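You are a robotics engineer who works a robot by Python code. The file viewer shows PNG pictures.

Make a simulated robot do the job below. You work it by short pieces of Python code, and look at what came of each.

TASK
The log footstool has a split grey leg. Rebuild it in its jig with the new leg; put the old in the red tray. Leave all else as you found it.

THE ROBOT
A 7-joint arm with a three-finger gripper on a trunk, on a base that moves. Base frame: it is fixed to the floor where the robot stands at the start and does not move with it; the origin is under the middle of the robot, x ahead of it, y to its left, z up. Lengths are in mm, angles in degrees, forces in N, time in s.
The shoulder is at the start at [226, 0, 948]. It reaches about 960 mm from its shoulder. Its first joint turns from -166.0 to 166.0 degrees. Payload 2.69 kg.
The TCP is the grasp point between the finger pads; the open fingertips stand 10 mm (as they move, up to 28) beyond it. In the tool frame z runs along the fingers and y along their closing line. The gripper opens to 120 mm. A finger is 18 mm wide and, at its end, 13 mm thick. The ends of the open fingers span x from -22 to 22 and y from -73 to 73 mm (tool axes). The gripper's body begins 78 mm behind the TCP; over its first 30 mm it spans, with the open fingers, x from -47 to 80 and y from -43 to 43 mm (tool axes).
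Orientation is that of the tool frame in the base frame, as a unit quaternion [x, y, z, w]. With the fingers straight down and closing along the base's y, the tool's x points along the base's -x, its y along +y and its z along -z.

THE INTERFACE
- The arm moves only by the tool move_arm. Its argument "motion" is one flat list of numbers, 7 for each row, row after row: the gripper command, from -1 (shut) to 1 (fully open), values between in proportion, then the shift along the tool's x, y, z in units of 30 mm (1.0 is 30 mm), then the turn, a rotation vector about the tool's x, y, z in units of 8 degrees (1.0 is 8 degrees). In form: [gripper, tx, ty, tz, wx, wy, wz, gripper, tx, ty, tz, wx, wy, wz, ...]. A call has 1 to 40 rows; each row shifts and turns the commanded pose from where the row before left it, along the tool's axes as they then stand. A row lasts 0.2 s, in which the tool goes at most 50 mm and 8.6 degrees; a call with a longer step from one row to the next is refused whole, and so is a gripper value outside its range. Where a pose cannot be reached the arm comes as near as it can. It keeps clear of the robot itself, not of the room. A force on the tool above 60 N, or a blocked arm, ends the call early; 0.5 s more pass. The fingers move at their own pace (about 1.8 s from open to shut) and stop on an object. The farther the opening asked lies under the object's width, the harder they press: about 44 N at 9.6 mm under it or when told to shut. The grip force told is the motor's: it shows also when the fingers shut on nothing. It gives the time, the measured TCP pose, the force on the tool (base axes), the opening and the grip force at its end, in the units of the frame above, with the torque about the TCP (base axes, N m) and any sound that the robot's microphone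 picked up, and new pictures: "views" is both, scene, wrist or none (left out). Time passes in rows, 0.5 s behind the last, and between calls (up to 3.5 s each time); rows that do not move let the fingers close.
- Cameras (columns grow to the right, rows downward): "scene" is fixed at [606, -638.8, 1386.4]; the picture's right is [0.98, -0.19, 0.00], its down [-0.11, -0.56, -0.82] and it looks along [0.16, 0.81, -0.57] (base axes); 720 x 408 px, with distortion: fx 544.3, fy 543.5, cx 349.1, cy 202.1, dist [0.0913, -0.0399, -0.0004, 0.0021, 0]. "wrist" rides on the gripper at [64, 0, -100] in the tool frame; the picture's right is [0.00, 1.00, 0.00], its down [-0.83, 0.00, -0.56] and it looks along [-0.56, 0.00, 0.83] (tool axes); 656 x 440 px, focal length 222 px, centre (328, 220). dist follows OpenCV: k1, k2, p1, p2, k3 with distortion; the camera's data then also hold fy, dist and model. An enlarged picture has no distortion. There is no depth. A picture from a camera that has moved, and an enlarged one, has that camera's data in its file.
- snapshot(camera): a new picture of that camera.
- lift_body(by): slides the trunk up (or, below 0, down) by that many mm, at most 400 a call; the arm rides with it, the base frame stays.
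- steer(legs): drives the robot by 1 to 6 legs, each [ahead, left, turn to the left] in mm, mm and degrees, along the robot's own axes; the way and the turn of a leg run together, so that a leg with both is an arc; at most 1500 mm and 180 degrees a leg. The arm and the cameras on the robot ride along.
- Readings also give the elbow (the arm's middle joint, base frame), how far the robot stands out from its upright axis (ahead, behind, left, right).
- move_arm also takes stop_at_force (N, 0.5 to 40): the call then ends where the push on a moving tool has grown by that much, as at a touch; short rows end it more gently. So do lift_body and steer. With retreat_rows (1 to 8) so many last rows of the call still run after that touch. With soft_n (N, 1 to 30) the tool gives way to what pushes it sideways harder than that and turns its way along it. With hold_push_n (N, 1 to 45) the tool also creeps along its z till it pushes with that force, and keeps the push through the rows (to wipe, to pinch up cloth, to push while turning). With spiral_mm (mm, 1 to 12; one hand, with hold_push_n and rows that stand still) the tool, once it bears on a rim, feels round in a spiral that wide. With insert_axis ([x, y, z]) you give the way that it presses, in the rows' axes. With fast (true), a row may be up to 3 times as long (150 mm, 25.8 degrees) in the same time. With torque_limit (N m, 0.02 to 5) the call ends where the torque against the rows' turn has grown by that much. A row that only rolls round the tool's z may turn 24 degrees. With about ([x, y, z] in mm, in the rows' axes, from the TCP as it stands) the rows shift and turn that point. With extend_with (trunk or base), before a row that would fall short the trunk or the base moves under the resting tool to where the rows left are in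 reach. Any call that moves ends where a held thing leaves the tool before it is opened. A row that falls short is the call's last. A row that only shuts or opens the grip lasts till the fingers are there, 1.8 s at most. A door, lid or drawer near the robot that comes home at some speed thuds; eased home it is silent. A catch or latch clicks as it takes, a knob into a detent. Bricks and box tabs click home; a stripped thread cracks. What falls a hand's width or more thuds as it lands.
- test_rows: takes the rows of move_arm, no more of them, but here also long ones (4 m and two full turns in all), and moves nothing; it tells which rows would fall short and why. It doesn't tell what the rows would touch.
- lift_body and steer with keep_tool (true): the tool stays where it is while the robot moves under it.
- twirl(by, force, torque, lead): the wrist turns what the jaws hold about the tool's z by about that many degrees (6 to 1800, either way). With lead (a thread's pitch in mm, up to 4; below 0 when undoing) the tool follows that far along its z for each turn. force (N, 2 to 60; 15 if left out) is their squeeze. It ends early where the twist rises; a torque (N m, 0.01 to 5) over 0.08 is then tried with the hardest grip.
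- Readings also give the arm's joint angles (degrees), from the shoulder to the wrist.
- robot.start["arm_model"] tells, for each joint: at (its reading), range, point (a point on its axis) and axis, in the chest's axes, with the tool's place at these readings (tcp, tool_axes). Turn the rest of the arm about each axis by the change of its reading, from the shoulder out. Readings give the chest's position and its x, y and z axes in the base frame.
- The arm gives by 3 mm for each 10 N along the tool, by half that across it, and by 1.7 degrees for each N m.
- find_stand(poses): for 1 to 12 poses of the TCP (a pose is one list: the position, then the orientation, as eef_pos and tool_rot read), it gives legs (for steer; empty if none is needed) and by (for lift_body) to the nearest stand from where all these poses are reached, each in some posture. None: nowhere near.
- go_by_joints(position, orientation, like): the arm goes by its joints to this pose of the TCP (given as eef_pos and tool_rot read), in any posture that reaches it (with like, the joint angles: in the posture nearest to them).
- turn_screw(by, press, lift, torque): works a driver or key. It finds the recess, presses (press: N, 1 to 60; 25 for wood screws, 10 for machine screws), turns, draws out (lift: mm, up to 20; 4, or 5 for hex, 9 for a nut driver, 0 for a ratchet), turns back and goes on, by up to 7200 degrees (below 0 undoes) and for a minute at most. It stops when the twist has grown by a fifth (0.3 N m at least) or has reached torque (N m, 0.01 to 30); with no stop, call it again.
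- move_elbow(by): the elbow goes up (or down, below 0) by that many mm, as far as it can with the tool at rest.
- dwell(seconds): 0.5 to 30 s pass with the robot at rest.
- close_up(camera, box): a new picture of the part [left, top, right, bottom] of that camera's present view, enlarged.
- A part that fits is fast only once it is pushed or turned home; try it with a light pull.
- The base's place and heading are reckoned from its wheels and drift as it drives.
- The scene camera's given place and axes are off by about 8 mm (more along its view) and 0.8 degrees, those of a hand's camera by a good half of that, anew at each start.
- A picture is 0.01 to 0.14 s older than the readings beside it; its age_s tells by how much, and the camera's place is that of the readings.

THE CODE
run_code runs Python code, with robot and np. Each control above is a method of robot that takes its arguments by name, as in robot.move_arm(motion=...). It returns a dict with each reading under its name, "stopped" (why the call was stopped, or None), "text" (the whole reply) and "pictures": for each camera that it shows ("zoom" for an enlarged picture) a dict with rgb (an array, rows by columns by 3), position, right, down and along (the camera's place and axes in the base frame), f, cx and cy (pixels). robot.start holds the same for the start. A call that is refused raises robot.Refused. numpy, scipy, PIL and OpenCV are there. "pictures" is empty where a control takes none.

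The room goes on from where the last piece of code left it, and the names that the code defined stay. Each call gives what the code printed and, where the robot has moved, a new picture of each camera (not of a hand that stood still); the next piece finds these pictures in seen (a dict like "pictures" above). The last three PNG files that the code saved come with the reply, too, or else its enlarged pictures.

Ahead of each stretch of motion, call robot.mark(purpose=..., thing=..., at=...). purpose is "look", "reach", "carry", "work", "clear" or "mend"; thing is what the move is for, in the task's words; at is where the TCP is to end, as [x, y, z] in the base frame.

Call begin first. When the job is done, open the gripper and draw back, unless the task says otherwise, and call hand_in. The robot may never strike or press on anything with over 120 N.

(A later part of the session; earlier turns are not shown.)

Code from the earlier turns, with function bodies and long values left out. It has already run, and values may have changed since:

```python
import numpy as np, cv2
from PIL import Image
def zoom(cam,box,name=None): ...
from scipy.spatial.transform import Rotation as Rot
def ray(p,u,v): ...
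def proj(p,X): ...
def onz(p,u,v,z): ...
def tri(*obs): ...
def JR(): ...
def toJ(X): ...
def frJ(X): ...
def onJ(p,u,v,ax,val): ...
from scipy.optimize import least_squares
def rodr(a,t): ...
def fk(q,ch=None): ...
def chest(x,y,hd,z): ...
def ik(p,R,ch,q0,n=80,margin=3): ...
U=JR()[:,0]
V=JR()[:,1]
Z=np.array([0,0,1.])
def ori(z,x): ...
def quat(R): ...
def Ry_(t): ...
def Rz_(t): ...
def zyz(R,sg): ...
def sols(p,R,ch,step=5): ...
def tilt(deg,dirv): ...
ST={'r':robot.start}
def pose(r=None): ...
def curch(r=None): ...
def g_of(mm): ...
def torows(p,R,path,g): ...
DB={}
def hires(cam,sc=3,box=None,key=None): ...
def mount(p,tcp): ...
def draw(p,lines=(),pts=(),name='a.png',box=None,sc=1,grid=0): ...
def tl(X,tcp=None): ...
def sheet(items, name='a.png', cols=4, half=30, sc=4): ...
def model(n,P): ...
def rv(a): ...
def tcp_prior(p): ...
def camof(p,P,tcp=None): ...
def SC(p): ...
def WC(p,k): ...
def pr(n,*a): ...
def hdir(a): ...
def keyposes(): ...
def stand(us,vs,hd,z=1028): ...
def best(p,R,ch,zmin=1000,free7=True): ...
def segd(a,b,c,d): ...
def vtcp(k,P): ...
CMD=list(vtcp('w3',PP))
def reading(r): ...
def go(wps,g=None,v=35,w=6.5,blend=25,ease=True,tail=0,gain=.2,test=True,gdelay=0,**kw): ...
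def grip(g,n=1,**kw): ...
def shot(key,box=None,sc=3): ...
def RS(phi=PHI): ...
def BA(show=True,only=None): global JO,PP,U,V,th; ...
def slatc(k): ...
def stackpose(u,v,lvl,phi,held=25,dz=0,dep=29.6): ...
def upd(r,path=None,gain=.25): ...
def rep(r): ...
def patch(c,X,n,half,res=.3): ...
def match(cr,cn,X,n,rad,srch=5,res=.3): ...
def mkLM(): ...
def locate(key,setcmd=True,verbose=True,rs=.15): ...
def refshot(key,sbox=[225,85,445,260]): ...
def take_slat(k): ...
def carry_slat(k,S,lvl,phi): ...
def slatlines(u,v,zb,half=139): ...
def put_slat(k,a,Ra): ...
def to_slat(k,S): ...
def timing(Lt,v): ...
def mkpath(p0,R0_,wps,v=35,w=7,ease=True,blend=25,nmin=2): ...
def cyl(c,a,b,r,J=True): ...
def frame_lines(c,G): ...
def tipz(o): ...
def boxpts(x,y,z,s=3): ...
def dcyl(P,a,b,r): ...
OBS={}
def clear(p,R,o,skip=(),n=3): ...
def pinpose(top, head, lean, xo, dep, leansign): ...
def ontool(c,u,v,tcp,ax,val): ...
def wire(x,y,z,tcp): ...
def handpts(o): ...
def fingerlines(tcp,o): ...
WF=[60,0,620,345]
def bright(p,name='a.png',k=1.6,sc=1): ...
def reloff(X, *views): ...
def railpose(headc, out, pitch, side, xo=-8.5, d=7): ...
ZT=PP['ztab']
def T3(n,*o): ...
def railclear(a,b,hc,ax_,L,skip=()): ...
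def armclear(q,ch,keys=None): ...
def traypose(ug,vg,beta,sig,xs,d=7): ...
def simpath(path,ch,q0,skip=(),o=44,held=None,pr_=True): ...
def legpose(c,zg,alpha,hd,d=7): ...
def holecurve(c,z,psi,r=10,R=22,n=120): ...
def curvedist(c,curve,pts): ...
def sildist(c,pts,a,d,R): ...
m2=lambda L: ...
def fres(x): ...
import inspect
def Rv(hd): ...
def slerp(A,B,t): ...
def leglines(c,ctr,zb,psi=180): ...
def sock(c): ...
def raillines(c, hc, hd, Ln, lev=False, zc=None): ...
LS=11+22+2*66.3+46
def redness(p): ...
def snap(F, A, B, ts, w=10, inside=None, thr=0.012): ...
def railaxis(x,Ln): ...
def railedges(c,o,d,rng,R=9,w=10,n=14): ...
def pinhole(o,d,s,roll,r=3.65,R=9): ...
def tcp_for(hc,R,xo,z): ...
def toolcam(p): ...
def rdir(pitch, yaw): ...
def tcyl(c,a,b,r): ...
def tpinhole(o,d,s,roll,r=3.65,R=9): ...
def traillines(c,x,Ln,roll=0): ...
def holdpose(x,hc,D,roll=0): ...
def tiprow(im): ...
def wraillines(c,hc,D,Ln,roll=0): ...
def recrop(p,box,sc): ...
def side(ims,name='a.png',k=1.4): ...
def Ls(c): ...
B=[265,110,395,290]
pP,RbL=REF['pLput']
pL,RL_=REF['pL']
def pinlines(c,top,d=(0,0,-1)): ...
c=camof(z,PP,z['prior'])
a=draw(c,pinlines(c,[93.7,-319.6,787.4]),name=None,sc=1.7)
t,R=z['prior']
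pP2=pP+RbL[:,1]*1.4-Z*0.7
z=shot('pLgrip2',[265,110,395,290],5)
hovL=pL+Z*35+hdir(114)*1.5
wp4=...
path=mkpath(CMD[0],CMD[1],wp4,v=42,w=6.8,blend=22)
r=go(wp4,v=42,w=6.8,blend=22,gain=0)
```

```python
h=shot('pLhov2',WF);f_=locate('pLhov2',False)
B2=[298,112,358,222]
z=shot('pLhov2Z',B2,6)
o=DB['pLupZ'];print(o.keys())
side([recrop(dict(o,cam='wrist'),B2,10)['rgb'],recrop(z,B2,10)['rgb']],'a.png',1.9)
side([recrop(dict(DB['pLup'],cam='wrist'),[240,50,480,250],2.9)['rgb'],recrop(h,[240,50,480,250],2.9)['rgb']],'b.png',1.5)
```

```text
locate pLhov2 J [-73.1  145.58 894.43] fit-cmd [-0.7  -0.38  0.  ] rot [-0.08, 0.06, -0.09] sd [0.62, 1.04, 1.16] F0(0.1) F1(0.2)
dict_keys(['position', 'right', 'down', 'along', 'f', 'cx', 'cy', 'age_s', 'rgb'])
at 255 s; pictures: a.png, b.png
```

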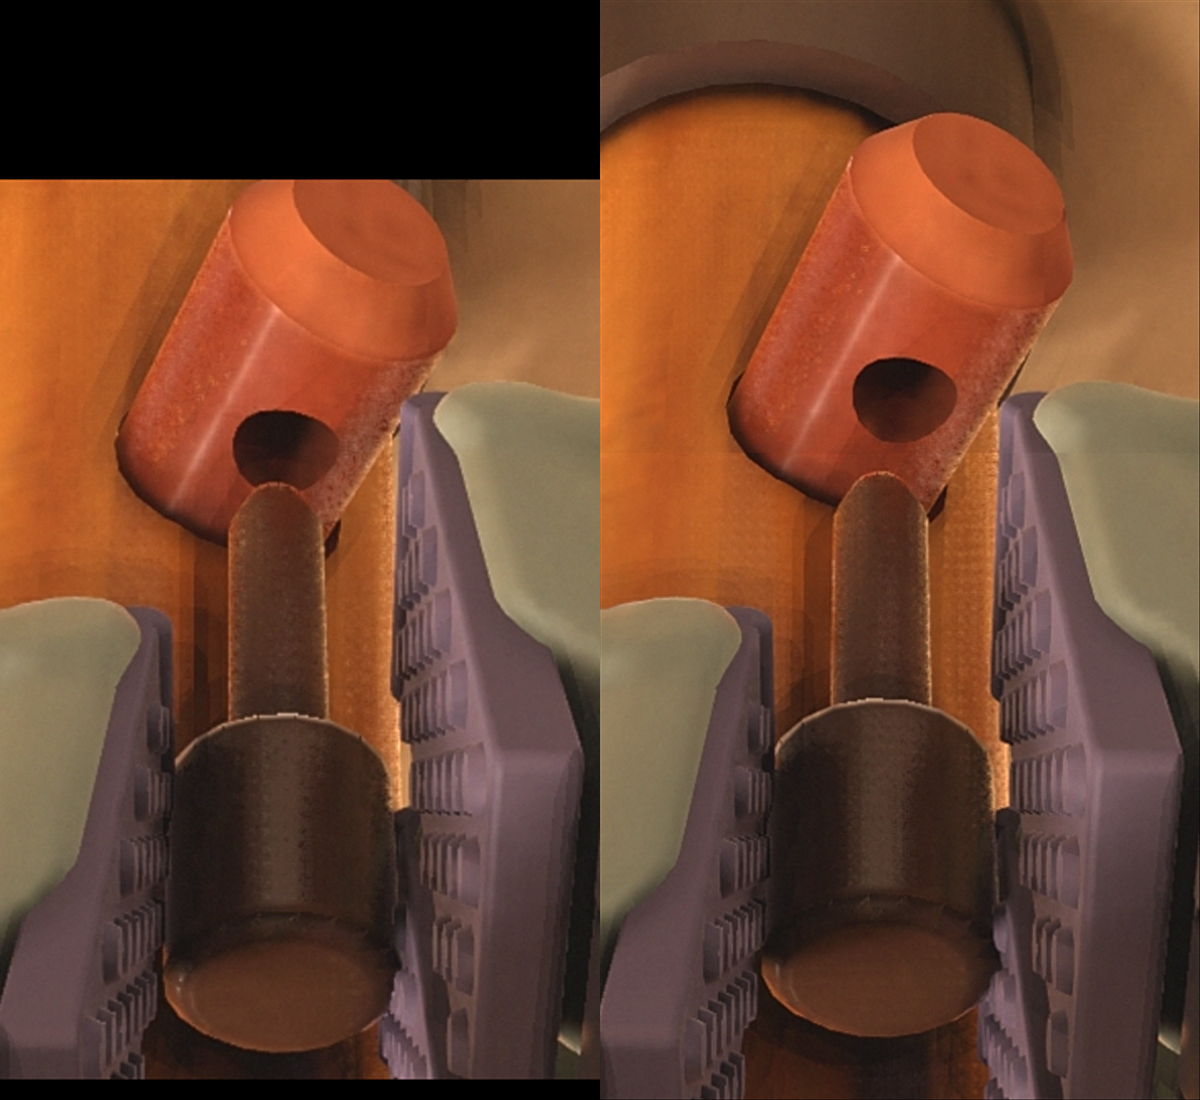

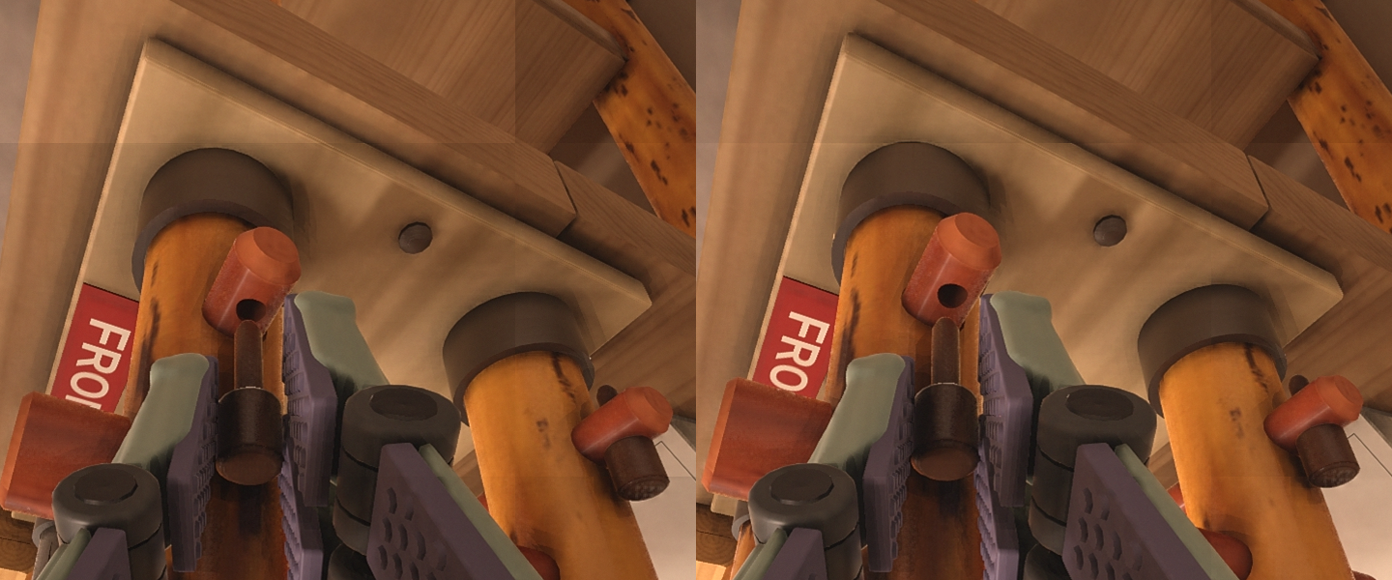

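```python
def hitscene(c,u,v,cyls,planes):
    o,d=ray(c,u,v);o=toJ(o);d=d@JR();bst=None
    for (cu,cv,z0,z1,r) in cyls:
        a=d[0]**2+d[1]**2;b=(o[0]-cu)*d[0]+(o[1]-cv)*d[1];cc=(o[0]-cu)**2+(o[1]-cv)**2-r*r;D=b*b-a*cc
        if D>0:
            t=(-b-np.sqrt(D))/a;zz=o[2]+t*d[2]
            if t>0 and z0<zz<z1 and(bst is None or t<bst):bst=t
    for (zp,u0,u1,v0,v1) in planes:
        t=(zp-o[2])/d[2];P=o+t*d
        if t>0 and u0<P[0]<u1 and v0<P[1]<v1 and(bst is None or t<bst):bst=t
    return None if bst is None else o+bst*d
CY=[(su*66.3,sv*100.3,781,944,22) for su in(-1,1) for sv in(-1,1)]+[(su*66.3,sv*100.3,754,781,26.5) for su in(-1,1) for sv in(-1,1)]
PLN=[(754,PP['ju']*-1 if False else -106,106,-142,142),(739,-134,420,-900,175),(0,-3000,3000,-3000,3000)]
def gray(p): 
    g=np.log(np.asarray(p['rgb']).astype(np.float32).mean(2)+6);g=g-cv2.GaussianBlur(g,(0,0),12);return np.clip(g*160+128,0,255).astype(np.uint8)
def relpose(ref,tref,new,tnew,cyls=CY,planes=PLN,mask=None,name='a.png'):
    A,Bm=gray(ref),gray(new);cr=camof(ref,PP,tref)
    P=cv2.goodFeaturesToTrack(A,500,.02,12,mask=mask,blockSize=7).reshape(-1,2)
    X=[hitscene(cr,u,v,cyls,planes) for u,v in P];ok=np.array([x is not None for x in X]);P=P[ok];X=frJ(np.array([x for x in X if x is not None]))
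    G=proj(camof(new,PP,tnew),X).astype(np.float32)
    Q,st,er=cv2.calcOpticalFlowPyrLK(A,Bm,P.astype(np.float32),G.copy(),winSize=(21,21),maxLevel=2,flags=cv2.OPTFLOW_USE_INITIAL_FLOW)
    ok=(st.ravel()>0)&(er.ravel()<10)&(np.linalg.norm(Q-P,axis=1)>.0);P,X,Q=P[ok],X[ok],Q[ok]
    f=lambda x:np.r_[x[:3]/10,x[3:]/2,((proj(camof(new,PP,(tnew[0]+x[:3],tnew[1]@rv(x[3:]))),X)-Q)/.4).ravel()]
    s=least_squares(f,np.zeros(6),loss='soft_l1');s=least_squares(f,s.x,loss='cauchy')
    e=np.linalg.norm(f(s.x)[6:].reshape(-1,2),axis=1)*.4;sd=np.sqrt(np.diag(np.linalg.inv(s.jac.T@s.jac)))
    t,R=tnew[0]+s.x[:3],tnew[1]@rv(s.x[3:])
    print('inliers',(e<.8).sum(),'of',len(e),'new-ref',(t-tref[0])@JR(),'rot',np.degrees(Rot.from_matrix(tref[1].T@R).as_rotvec()),'sd',sd[:3])
    if name:
        im=np.clip(np.asarray(new['rgb'])*1.3,0,255).astype(np.uint8).copy()
        for q_,e_ in zip(Q,e):cv2.circle(im,(int(q_[0]),int(q_[1])),4,(0,255,0) if e_<.8 else(255,0,255),1)
        Image.fromarray(im).save(name)
    return t,R
def handmask(p,o):
    m=np.full(p['rgb'].shape[:2],255,np.uint8);ct=toolcam(dict(p))
    for nm in('finger','link'):
        P=handpts(o)[nm];P=P[(P-ct['position'])@ct['along']>8]
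        for u,v in proj(ct,P): 
            if abs(u)<5e3 and abs(v)<5e3:cv2.circle(m,(int(u),int(v)),int(p['f']/222*9),0,-1)
    m[int(p['cy']+(335-220)*p['f']/222.1):]=0;m[:6]=0
    return m
ref=DB['pLup'];m=handmask(ref,14);m[330:700,740:870]=0
tn=relpose(ref,ref['fit'],h,h['fit'],mask=m)
cr=camof(recrop(dict(DB['pLupZ'],cam='wrist'),B2,10),PP,ref['fit']);cn=camof(recrop(z,B2,10),PP,tn)
for zz in(831.5,832.5):
    H0=onJ(cr,286,450,2,zz);H1=onJ(cn,305,400,2,zz);print(H0,H1,'hole shift',H1-H0,'hand shift',(tn[0]-ref['fit'][0])@JR())
```

```text
inliers 77 of 154 new-ref [-0.96  0.61  5.29] rot [-0.06 -0.03  0.09] sd [0.04 0.04 0.05]
[-66.02 130.94 831.5 ] [-65.71 132.23 831.5 ] hole shift [0.32 1.29 0.  ] hand shift [-0.96  0.61  5.29]
[-66.37 131.72 832.5 ] [-66.05 132.97 832.5 ] hole shift [0.32 1.25 0.  ] hand shift [-0.96  0.61  5.29]
at 255 s; pictures: a.png
```

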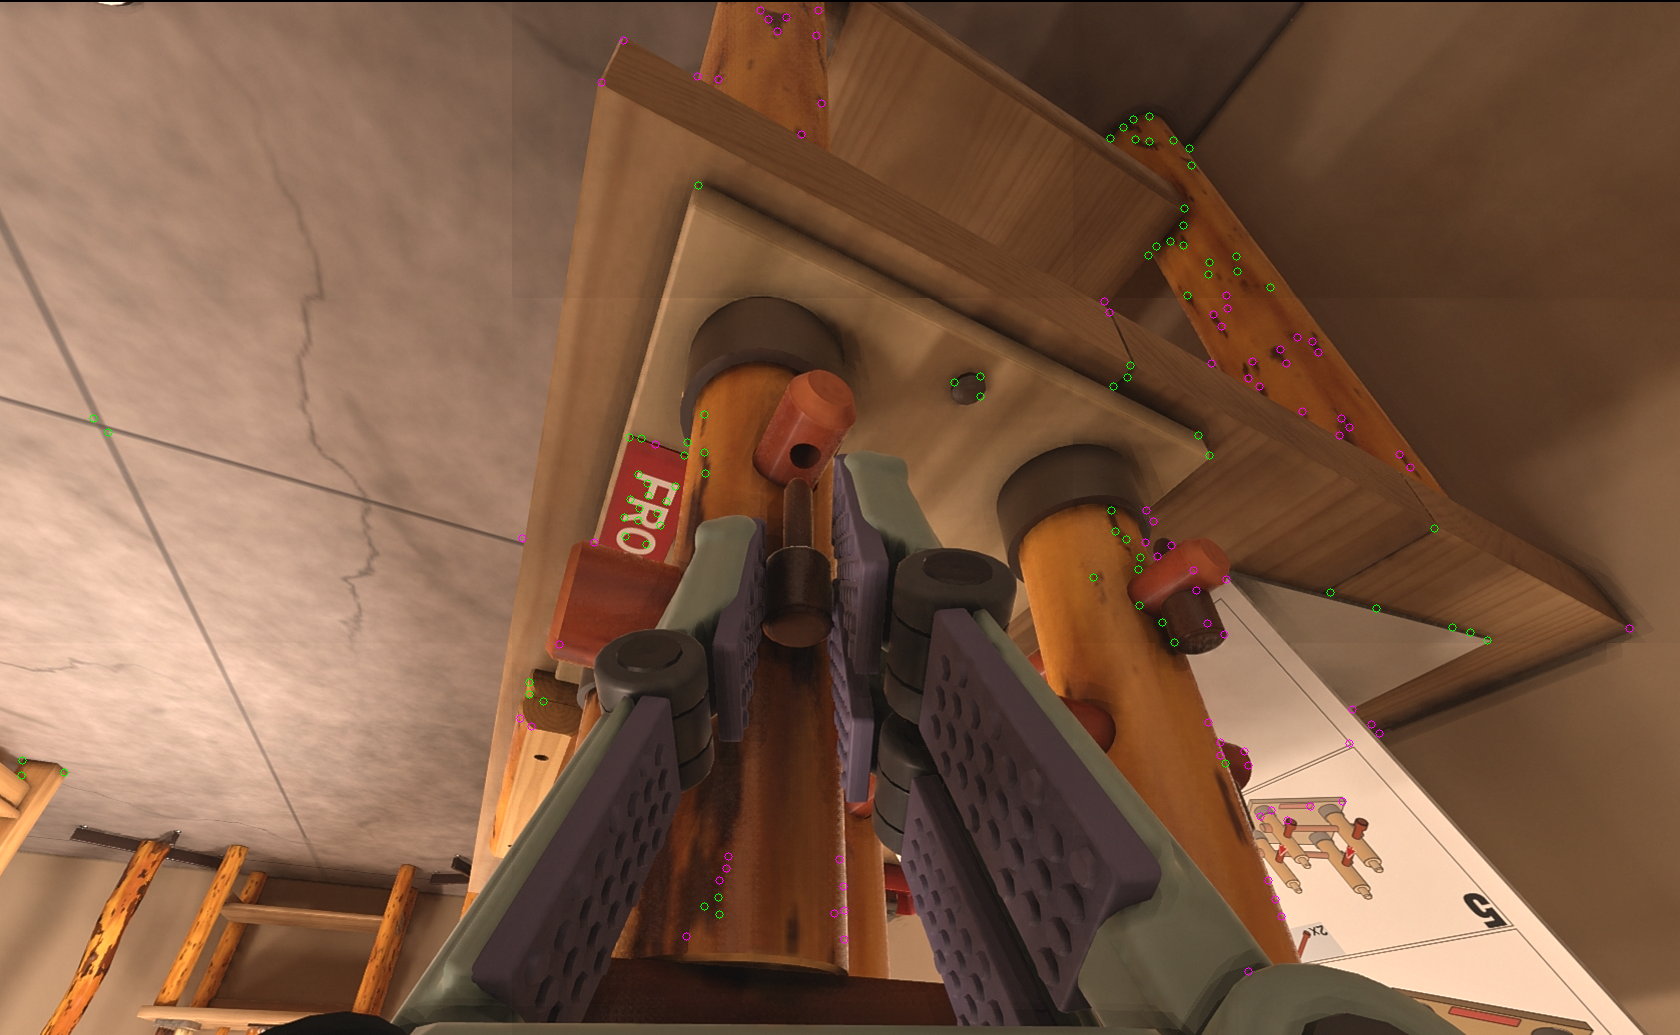

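```python
H0=onJ(cr,286,450,2,832.5);H1=onJ(cn,305,400,2,832.5)
T0_=onJ(cr,276,497,2,840.5);T1=onJ(cn,280.5,486,2,844.65)
print('ref tip-hole',T0_-H0,'new tip-hole',T1-H1)
hd0=onJ(cr,281.5,993,2,840.5+42);hd1=onJ(cn,278.5,978,2,844.65+42);print('head top - hole',hd0-H0,hd1-H1)
a=draw(cr,cyl(cr,H0+[0,0,8],H0+[0,0,33],3.2)+cyl(cr,H0+[0,0,33],H0+[0,0,50],7),name=None)
b=draw(cn,cyl(cn,H1+[0,0,12.15],H1+[0,0,37.15],3.2)+cyl(cn,H1+[0,0,37.15],H1+[0,0,54.15],7),name=None)
side([a,b],'a.png',1.7)
```

```text
ref tip-hole [-1.72  2.26  8.  ] new tip-hole [-2.64  1.71 12.15]
head top - hole [-1.1   2.67 50.  ] [-2.5   1.86 54.15]
at 255 s; pictures: a.png
```

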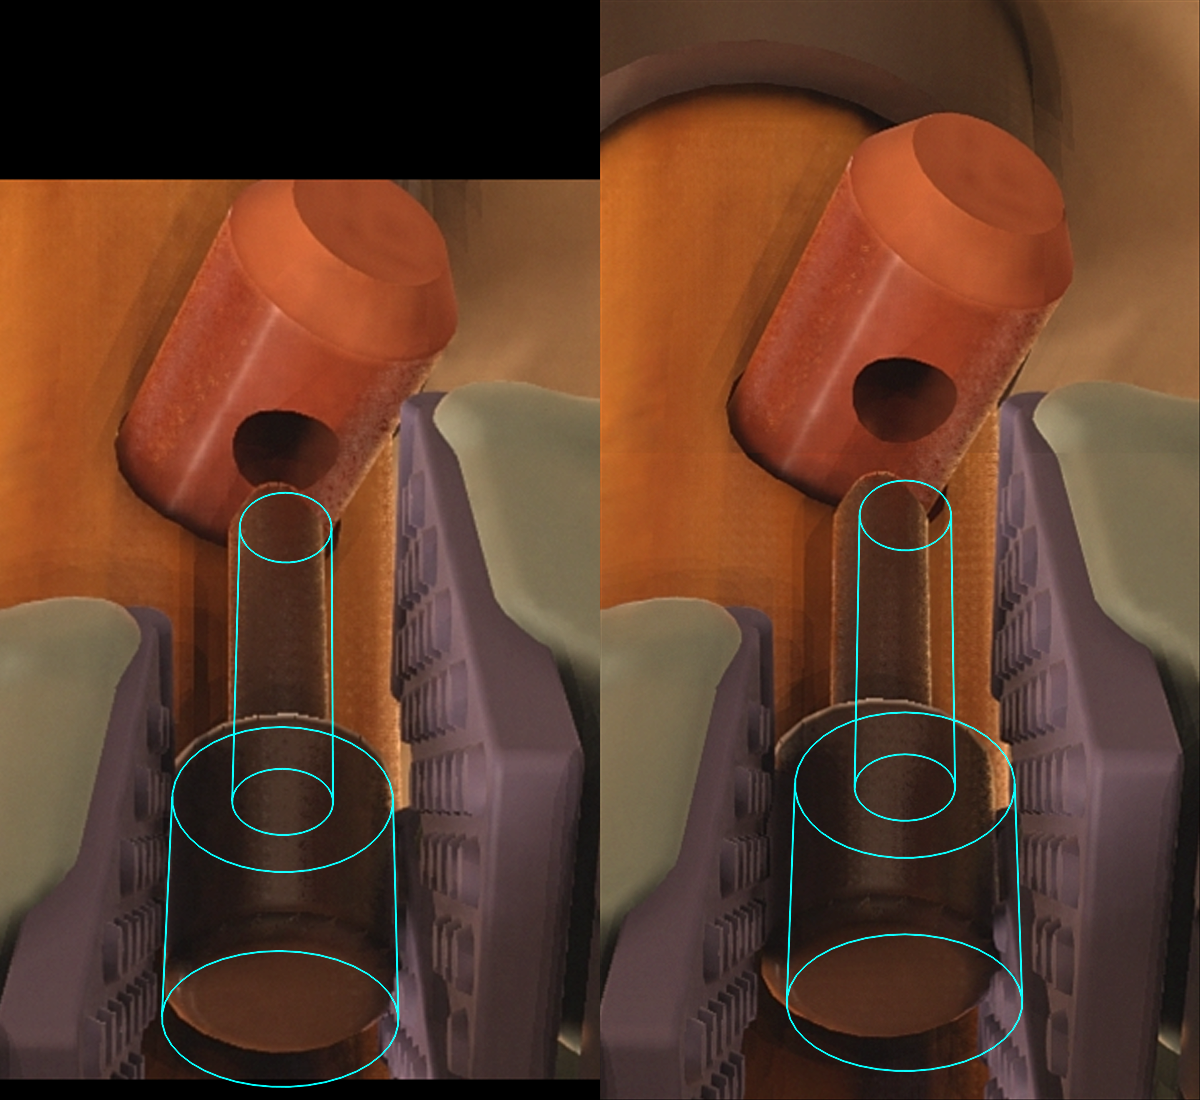

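```python
PLN=[(754,-106,106,-142,142),(739,-134,420,-900,160),(0,-3000,100,-3000,3000)]
m2=m.copy();m2[:150,660:900]=0;m2[:,1230:]=0;m2[:420,1080:]=0
g=DB['pLgrip']
tg=relpose(ref,ref['fit'],g,g['fit'],planes=PLN,mask=m2,name='a.png')
tn=relpose(ref,ref['fit'],h,h['fit'],planes=PLN,mask=m2,name=None)
cn=camof(recrop(z,B2,10),PP,tn);H1=onJ(cn,305,400,2,832.5)
print('hole shift',H1-H0)
need=(tg[0]-tn[0])@JR()+(H1-H0)+[0,0,1.15];print('move to seat',need,'rot',np.degrees(Rot.from_matrix(tn[1].T@tg[1]).as_rotvec()))
```

```text
inliers 35 of 57 new-ref [  0.8    0.08 -32.52] rot [-0.01  0.    0.02] sd [0.06 0.06 0.08]
inliers 61 of 106 new-ref [-0.98  0.66  5.38] rot [-0.06 -0.03  0.09] sd [0.04 0.04 0.04]
hole shift [0.33 1.23 0.  ]
move to seat [  2.11   0.65 -36.75] rot [ 0.05  0.03 -0.08]
at 255 s; pictures: a.png
```

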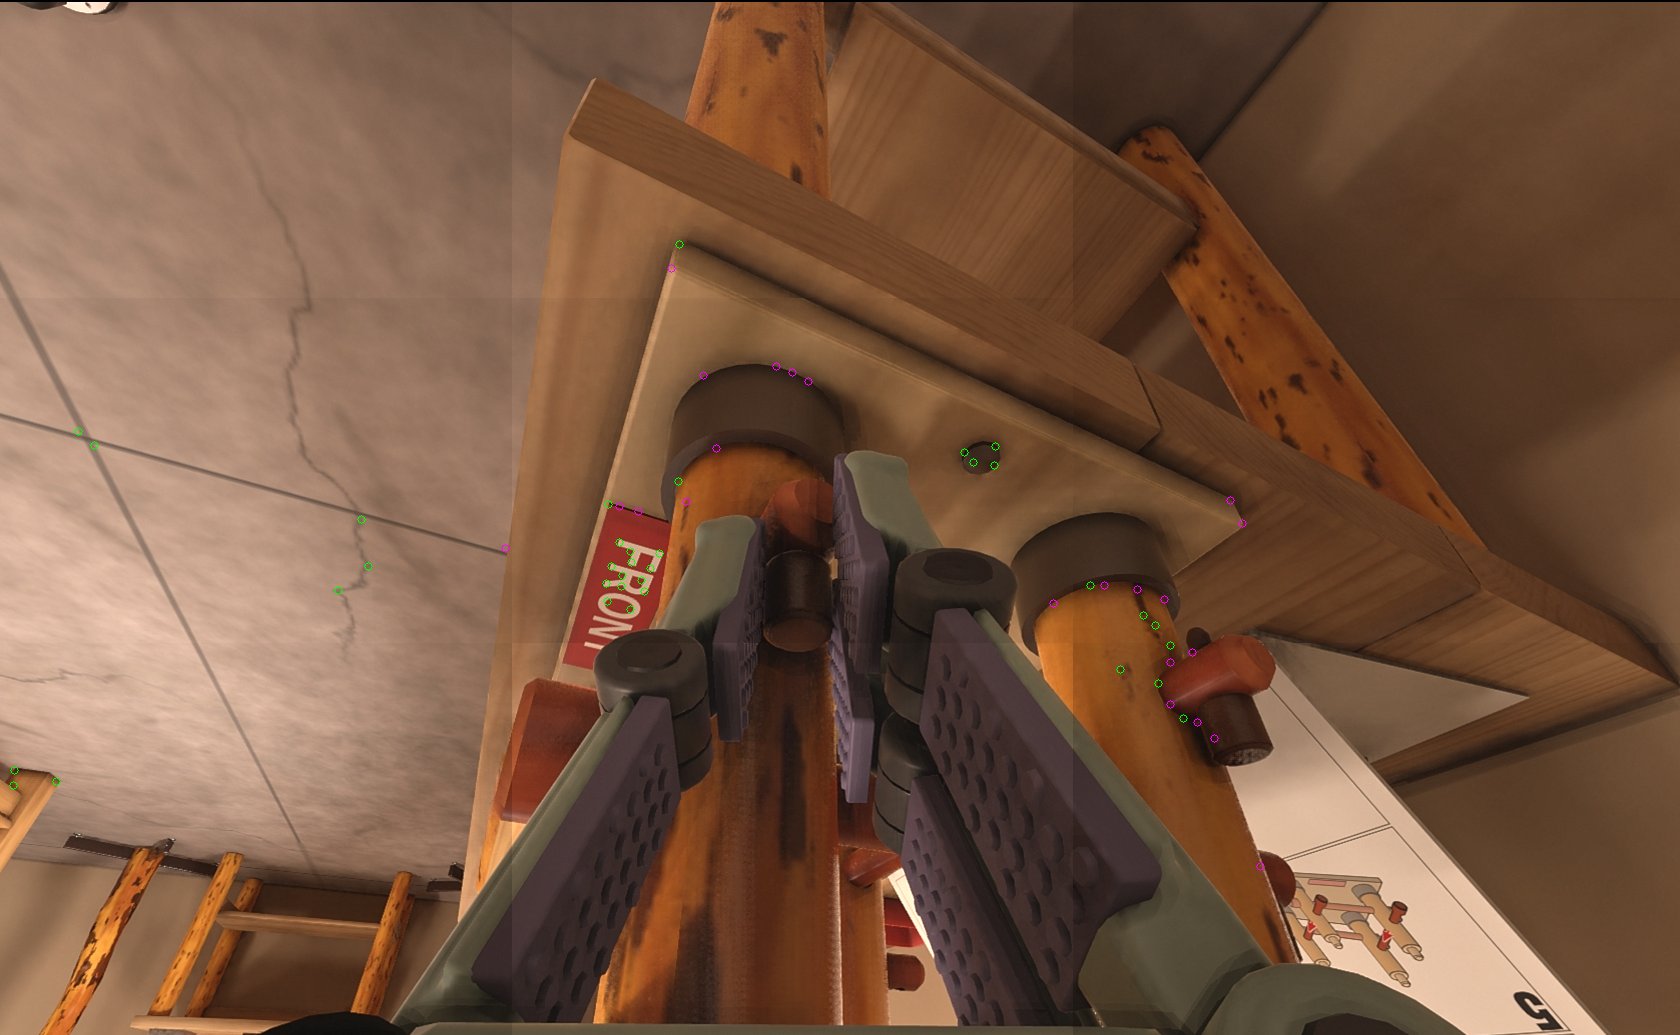

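```python
pa=CMD[0]+JR()@np.array([1.9,0.35,0])
r=go([(pa-Z*5,RL_),(pa-Z*38.5,RL_)],v=3,ease=False,blend=0,gain=0,stop_at_force=3.5)
z=shot('pLin2',[265,110,395,290],5)
side([recrop(dict(DB[k],cam='wrist'),B,5)['rgb'] for k in['pLgrip','pLin2']],'a.png',1.6)
```

```text
t 258.2  J [-71.05 143.64 858.9 ] FJ [0.78 0.92 2.2 ] T [0.02, -0.05, 0.05] open 14.0 gf 20.9 q [-8, 108, -101, 92, 96, -98, 147] elbJ [-201. -118. 1134.]
   read-cmd (J axes) [-0.55 -2.66  2.97] rot [-0.28, 0.08, -0.11]
at 258 s; pictures: scene, wrist, a.png
```

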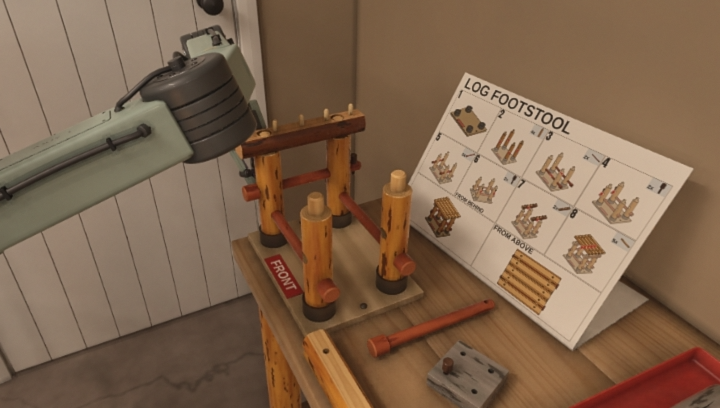

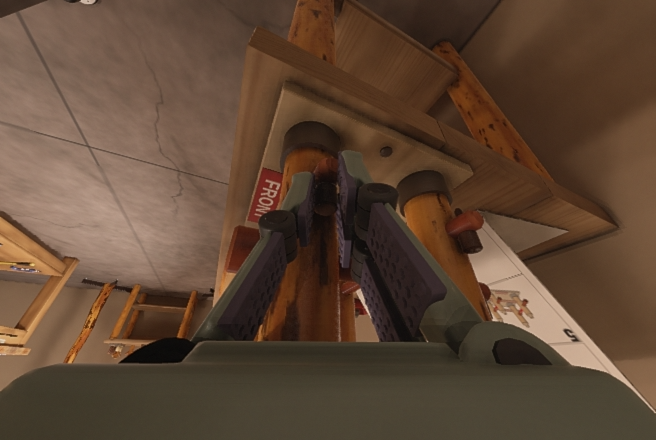

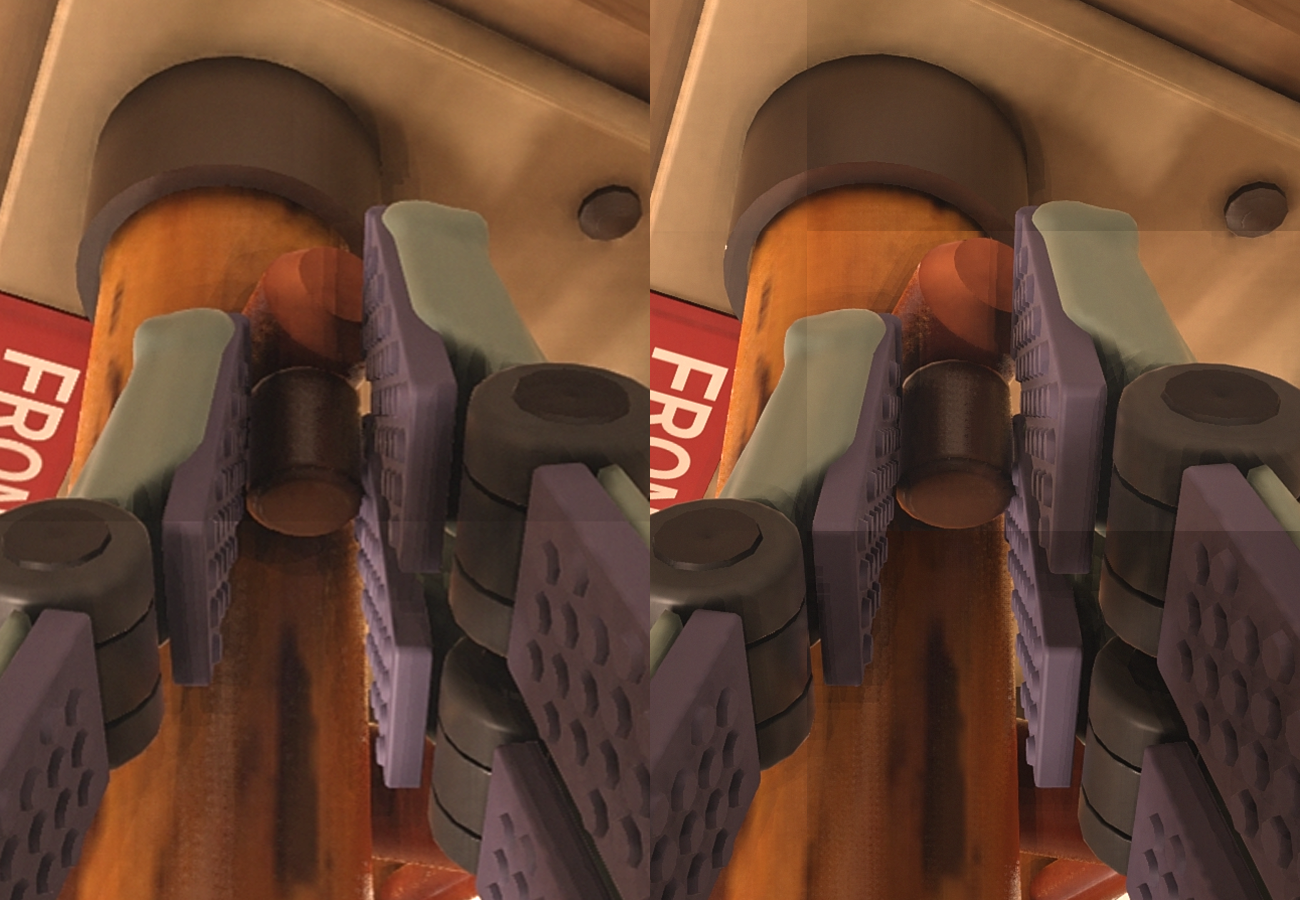

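```python
OBS['pinLF']=([-66,132.8,807],[-66,132.8,850],7)
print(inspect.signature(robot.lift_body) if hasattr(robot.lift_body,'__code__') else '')
print(ST['r']['text'].split('\n')[10:16])
# fit the short rail on the table
k='nlput';c=camof(DB[k],PP,DB[k]['fit']);c3=camof(DB['pLpre2'],PP,DB['pLpre2']['fit']);c4=camof(DB['lrins2'],PP,DB['lrins2']['prior']);c2=camof(DB['nlpre'],PP,DB['nlpre']['prior'])
s=hires('scene',6,[360,290,505,365],'srS');cs=SC(s)
views=[(c,(14,35)),(c2,(15,195)),(cs,(20,195)),(c4,(15,195)),(c3,(120,195))]
x=np.array([-17.5,-205,0.])
for it in range(2):
    o,d=railaxis(x,LS);E=[(cc,np.vstack(railedges(cc,o,d,rg,w=9 if it==0 else 6,n=8))) for cc,rg in views]
    def f(y):
        o,d=railaxis([x[0],y[0],y[1]],LS);return np.concatenate([sildist(cc,e,frJ(o),JR()@d,8.8) for cc,e in E])
    s_=least_squares(f,x[1:],loss='soft_l1',f_scale=.3);x[1:]=s_.x
print(x,[len(e) for cc,e in E],np.round(s_.fun,1));XS=x.copy()
o,d=railaxis(x,LS);SPS=LS-14.4;ims=[]
for cc in(c4,c3,cs):
    m_=proj(cc,frJ(o+SPS*d))[0];hb=60
    ims.append(cv2.resize(draw(cc,raillines(cc,x[:2],x[2],LS)+[pinhole(o,d,SPS,0)],name=None,box=[m_[0]-hb,m_[1]-hb,m_[0]+hb,m_[1]+hb],sc=440/(2*hb)),(440,440)))
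for cc in(c,c4,cs):
    m_=proj(cc,frJ(o))[0];hb=80
    ims.append(cv2.resize(draw(cc,raillines(cc,x[:2],x[2],LS),name=None,box=[m_[0]-hb,m_[1]-hb,m_[0]+hb,m_[1]+hb],sc=440/(2*hb)),(440,440)))
Image.fromarray(np.clip(np.vstack([np.hstack(ims[:3]),np.hstack(ims[3:])])*1.5,0,255).astype(np.uint8)).save('a.png')
```

```text
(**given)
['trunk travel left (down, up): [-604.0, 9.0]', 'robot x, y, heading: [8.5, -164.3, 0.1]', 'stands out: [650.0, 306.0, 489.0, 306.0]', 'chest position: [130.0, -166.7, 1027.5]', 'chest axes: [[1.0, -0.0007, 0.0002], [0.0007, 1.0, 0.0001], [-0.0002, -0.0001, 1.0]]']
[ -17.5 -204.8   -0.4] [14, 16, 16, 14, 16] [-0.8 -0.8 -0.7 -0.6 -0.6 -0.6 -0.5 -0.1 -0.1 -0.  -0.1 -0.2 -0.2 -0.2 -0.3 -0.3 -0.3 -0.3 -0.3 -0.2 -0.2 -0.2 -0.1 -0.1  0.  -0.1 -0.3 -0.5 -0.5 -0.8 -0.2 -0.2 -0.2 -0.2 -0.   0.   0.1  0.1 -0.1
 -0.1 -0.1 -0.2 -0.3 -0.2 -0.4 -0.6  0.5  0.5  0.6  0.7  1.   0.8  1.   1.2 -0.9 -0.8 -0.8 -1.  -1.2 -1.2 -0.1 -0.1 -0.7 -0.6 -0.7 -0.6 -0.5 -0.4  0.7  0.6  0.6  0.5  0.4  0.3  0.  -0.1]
at 258 s; pictures: a.png
```

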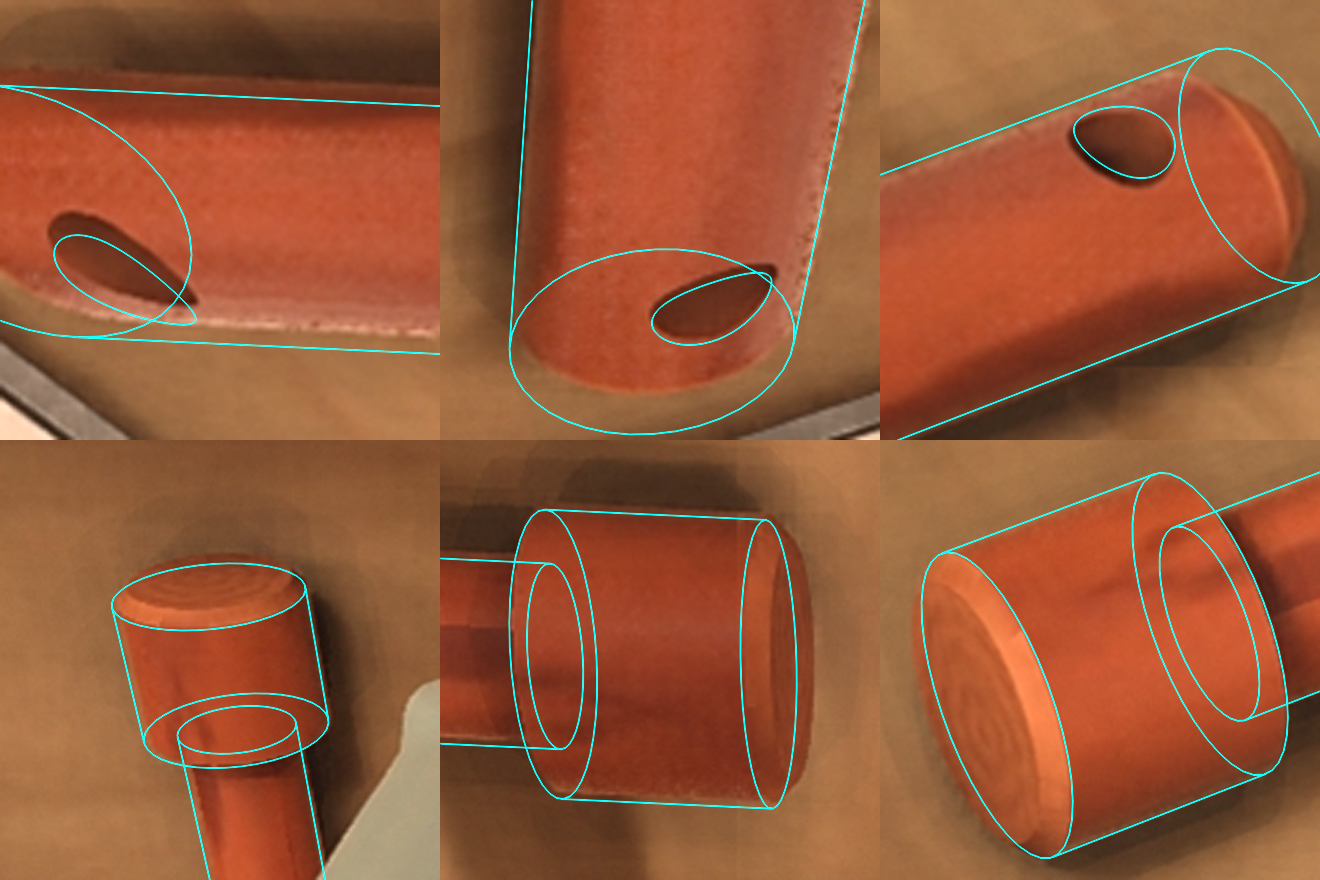

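```python
hcS=np.array([-17.5,-204.8,ZT+14.1])
_,RsP=railpose(hcS,hdir(179.6),10.6,0,d=7)
sP,cz=tcp_for(hcS,RsP,-8.3,772.3);print(toJ(sP),cz,clear(sP,RsP,36,['srT']))
pc=CMD[0].copy()
wp5=[(pc+Z*22+hdir(114)*14,RL_),(pc+Z*70+hdir(114)*34,RL_),(frJ([-185,165,1015]),slerp(RL_,RsP,.12)),(frJ([-185,-70,1035]),slerp(RL_,RsP,.65)),(sP+Z*228-U*25-V*5,slerp(RL_,RsP,.97)),(sP+Z*215,RsP)]
path=mkpath(CMD[0],CMD[1],wp5,v=42,w=6.8,blend=22)
q=simpath(path,curch(),ST['r']['joint angles'],o=22)
chl=(curch()[0]-Z*185,curch()[1]);print('--- low trunk')
for dz in(185,140,100,60,30,0):print(dz,clear(sP+Z*(30+dz),RsP,36,n=1),armclear(q,(chl[0]+Z*dz,chl[1])))
xS=np.array([-8.3,0,cz,12.0,0])
preS=holdpose(xS,[-88.3-10-LS,-100.3,870.3],U);homeS=holdpose(xS,[-88.3-11,-100.3,870.3],U)
wp6=[(sP+Z*55,RsP),(frJ([-150,-205,880]),preS[1]),(frJ([-325,-190,892]),preS[1]),(preS[0]-U*6-V*25,preS[1]),preS]
path=mkpath(sP,RsP,wp6,v=35,w=6.8,blend=20)
held=(xS[:3]+np.linspace(0,LS-9,40)[:,None]*rdir(*xS[3:]),9)
q=simpath(path,chl,q,o=28,held=held,skip=['srT'])
q=simpath(mkpath(*preS,[homeS],v=50,ease=False),chl,q,skip=['srT'],o=28)
```

```text
[ -29.66 -204.72  772.3 ] 21.731665267122338 [(3.1, 'finger', 'table'), (16.0, 'body', 'lheadF'), (24.4, 'link', 'lheadF')]
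[-73, 152, 866] [-9, 109, -101, 91, 96, -99, 147] 1 (2.8, 'finger', 'pinLF') (44, 'fl', 'bearL')
[-78, 164, 891] [-11, 110, -99, 89, 98, -101, 146] 2 (19.4, 'finger', 'legFL') (64, 'fl', 'bearL')
[-89, 175, 927] [-12, 113, -97, 88, 101, -103, 146] 3 (29.5, 'finger', 'legFL') (93, 'fl', 'bearL')
[-117, 173, 955] [-10, 116, -93, 92, 104, -105, 147] 4 (33.6, 'finger', 'bearL') (112, 'fl', 'bearL')
[-148, 170, 982] [-8, 118, -89, 97, 107, -107, 148] 4 (29.2, 'finger', 'bearL') (136, 'fl', 'bearL')
[-177, 164, 1008] [-6, 120, -84, 101, 110, -109, 149] 4 (47.4, 'finger', 'bearL') (164, 'fl', 'bearL')
[-185, 133, 1018] [0, 120, -79, 106, 111, -109, 145] 7 (43.7, 'finger', 'bearL') (163, 'fl', 'peg0')
[-185, 93, 1021] [9, 119, -74, 112, 110, -108, 137] 9 (42.5, 'finger', 'bearL') (156, 'fl', 'peg0')
[-185, 52, 1025] [18, 117, -69, 117, 110, -108, 129] 8 (58.2, 'finger', 'bearL') (159, 'fl', 'peg0')
[-185, 11, 1028] [27, 116, -65, 121, 111, -106, 118] 10 (83.6, 'finger', 'bearL') (171, 'fl', 'peg0')
[-185, -30, 1032] [36, 115, -62, 124, 111, -104, 107] 11 (107.0, 'finger', 'tenFR') (192, 'fl', 'bearL')
[-181, -69, 1034] [44, 112, -60, 125, 111, -103, 95] 12 (88.7, 'finger', 'tenFR') (199, 'fl', 'tenFR')
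[-157, -100, 1028] [47, 109, -61, 122, 108, -103, 84] 11 (58.9, 'finger', 'tenFR') (177, 'fl', 'tenFR')
[-130, -129, 1020] [48, 105, -63, 119, 104, -103, 73] 11 (35.1, 'finger', 'tenFR') (159, 'fl', 'tenFR')
[-103, -158, 1013] [49, 102, -64, 114, 101, -103, 62] 11 (34.2, 'finger', 'tenFR') (147, 'fl', 'tenFR')
[-75, -188, 1006] [50, 102, -67, 108, 100, -101, 51] 11 (53.4, 'finger', 'tenFR') (145, 'fl', 'tenFR')
[-54, -205, 999] [49, 100, -67, 103, 97, -102, 44] 7 (62.7, 'finger', 'legFR') (145, 'fl', 'tenFR')
[-39, -207, 992] [47, 99, -69, 101, 96, -101, 41] 3 (63.3, 'finger', 'legFR') (140, 'fl', 'tenFR')
[-32, -205, 988] [46, 99, -69, 99, 96, -101, 40] 1 (62.3, 'finger', 'legFR') (137, 'fl', 'tenFR')
[-30, -205, 987] [46, 99, -69, 99, 96, -101, 40] 0 (62.1, 'finger', 'legFR') (136, 'fl', 'tenFR')
--- low trunk
185 [(55.5, 'finger', 'legFR')] (136, 'fl', 'tenFR')
140 [(49.8, 'link', 'legFR')] (100, 'fl', 'tenFR')
100 [(47.3, 'body', 'tenFR')] (73, 'fl', 'tenFR')
60 [(30.3, 'finger', 'lheadF')] (57, 'fl', 'tenFR')
30 [(27.7, 'link', 'lheadF')] (46, 'fl', 'legFR')
0 [(17.2, 'finger', 'srT')] (43, 'fl', 'legFR')
[-30, -205, 782] [46, 97, -71, 101, 94, -99, 40] 2 (13.4, 'finger', 'table') (37, 'wrist', 'tenFR') (31, 'sheet') 10
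[-30, -205, 806] [46, 99, -69, 99, 96, -101, 39] 2 (28.5, 'link', 'lheadF') (43, 'fl', 'legFR') (43, 'sheet') 34
[-42, -205, 832] [47, 101, -67, 99, 98, -103, 40] 3 (30.8, 'link', 'lheadF') (45, 'fl', 'legFR') (52, 'lheadB') 60
[-72, -205, 846] [51, 104, -66, 104, 103, -101, 41] 5 (33.5, 'finger', 'lheadF') (54, 'fl', 'legFR') (47, 'stM2') 76
[-103, -205, 859] [55, 105, -62, 108, 106, -102, 43] 4 (33.7, 'finger', 'lheadF') (71, 'fl', 'legFR') (49, 'stM2') 90
[-134, -205, 873] [59, 106, -59, 112, 110, -102, 44] 4 (48.1, 'finger', 'lheadF') (94, 'fl', 'legFR') (54, 'lheadB') 105
[-166, -204, 881] [63, 107, -56, 116, 113, -103, 46] 4 (73.7, 'finger', 'lheadF') (118, 'fl', 'legFR') (55, 'lheadF') 114
[-199, -201, 883] [67, 106, -52, 121, 116, -103, 48] 5 (102.4, 'finger', 'lheadF') (142, 'fl', 'legFR') (53, 'lheadF') 116
[-232, -198, 886] [73, 108, -49, 125, 121, -101, 48] 6 (116.2, 'finger', 'table') (169, 'fl', 'legFR') (52, 'lheadF') 119
[-266, -195, 888] [77, 108, -45, 129, 125, -102, 49] 4 (118.5, 'finger', 'table') (197, 'fl', 'legFR') (50, 'lheadF') 121
[-299, -192, 890] [81, 107, -40, 133, 129, -102, 50] 5 (120.8, 'finger', 'table') (227, 'fl', 'legFR') (51, 'lheadF') 123
[-324, -180, 892] [83, 107, -36, 135, 133, -103, 53] 4 (122.1, 'finger', 'table') (246, 'fl', 'legFR') (53, 'lheadF') 125
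[-327, -149, 891] [82, 111, -35, 137, 136, -98, 56] 5 (121.2, 'finger', 'table') (242, 'fl', 'legFR') (35, 'legFR') 124
[-327, -124, 890] [80, 115, -34, 137, 138, -96, 60] 4 (120.5, 'finger', 'table') (239, 'fl', 'legFR') (20, 'legFR') 123
[-325, -109, 890] [74, 114, -35, 137, 137, -97, 65] 6 (120.4, 'finger', 'table') (236, 'fl', 'legFR') (13, 'legFR') 123
[-323, -102, 890] [72, 115, -35, 137, 137, -97, 67] 2 (120.4, 'finger', 'table') (234, 'fl', 'legFR') (11, 'legFR') 123
[-323, -100, 890] [72, 115, -35, 137, 137, -97, 67] 0 (120.4, 'finger', 'table') (234, 'fl', 'legFR') (10, 'legFR') 123
[-280, -100, 890] [62, 112, -41, 133, 129, -101, 69] 10 (120.4, 'finger', 'table') (194, 'fl', 'legFR')
[-238, -100, 890] [57, 111, -47, 128, 123, -102, 67] 6 (120.4, 'finger', 'table') (155, 'fl', 'legFR')
[-196, -100, 890] [53, 111, -52, 122, 118, -102, 64] 6 (81.7, 'finger', 'legFR') (115, 'fl', 'tenFR')
[-154, -100, 890] [48, 110, -56, 116, 114, -103, 61] 6 (40.2, 'finger', 'legFR') (76, 'fl', 'tenFR')
[-112, -100, 890] [45, 112, -61, 109, 111, -101, 56] 7 (1.2, 'finger', 'legFR') (40, 'fl', 'tenFR')
at 258 s; pictures: none, as the robot has not moved
```

```python
robot.mark(purpose='clear',thing='left pin',at=wp5[1][0].tolist())
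r=grip(g_of(21.5),1)
robot.mark(purpose='reach',thing='short side rail',at=sP.tolist())
r=go(wp5,g=g_of(36),gdelay=4,v=42,w=6.8,blend=22,gain=0)
if r and not r['stopped']:
    zc=curch()[0][2];r=robot.lift_body(by=-185);ST['r']=r;rep(r);dz=curch()[0][2]-zc;print(dz);CMD[0]=CMD[0]-Z*185
```

```text
t 258.9  J [-71.42 143.44 856.7 ] FJ [ 0.49  1.   -0.5 ] T [-0.01, 0.02, 0.0] open 21.2 gf 0.0 q [-8, 108, -101, 92, 96, -98, 147] elbJ [-201. -118. 1134.]
    ['mean force: [0.04, 0.31, 0.96]']
t 263.2  J [ -30.12 -209.18  987.8 ] FJ [ 0.36  0.52 -0.3 ] T [-0.03, 0.0, -0.01] open 35.8 gf 0.0 q [48, 102, -72, 99, 99, -97, 39] elbJ [-360. -400. 1113.]
   read-cmd (J axes) [-0.46 -4.47  0.5 ] rot [-0.21, 0.16, -0.12]
t 266.2  J [ -30.7  -209.02  803.1 ] FJ [-0.56  0.58 -1.1 ] T [-0.02, -0.03, 0.04] open 35.8 gf 0.1 q [48, 102, -72, 99, 99, -97, 39] elbJ [-364. -401.  929.]
-185.5
at 266 s; pictures: scene, wrist
```

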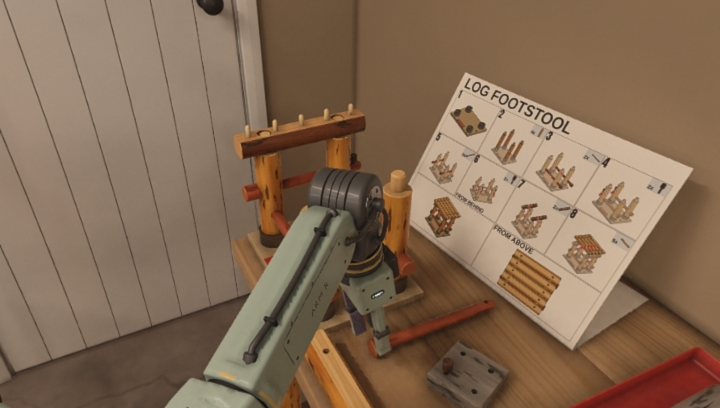

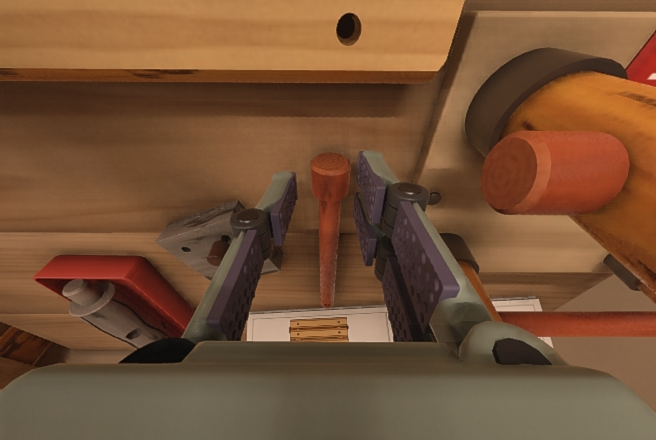

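```python
z=shot('srpre2',[270,110,390,320],5)
c=camof(z,PP,z['prior']);print(toJ(z['prior'][0]),toJ(CMD[0]))
def raillines2(c,x,Ln):
    o,d=railaxis(x,Ln);t=np.linspace(0,2*np.pi,40)[:,None];e=np.cross(d,Z);e/=np.linalg.norm(e);f=np.cross(d,e)
    return cyl(c,o-10*d,o+11*d,14)+cyl(c,o+11*d,o+(Ln-2)*d,9)[1:]+[frJ(o-12*d+12*(np.cos(t)*e+np.sin(t)*f)),pinhole(o,d,Ln-14.4,0)]
a=draw(c,raillines2(c,XS,LS),name=None)
side([a,z['rgb']],'a.png',1.4)
```

```text
[ -30.36 -206.68  802.71] [ -29.66 -204.72  802.3 ]
at 266 s; pictures: a.png
```

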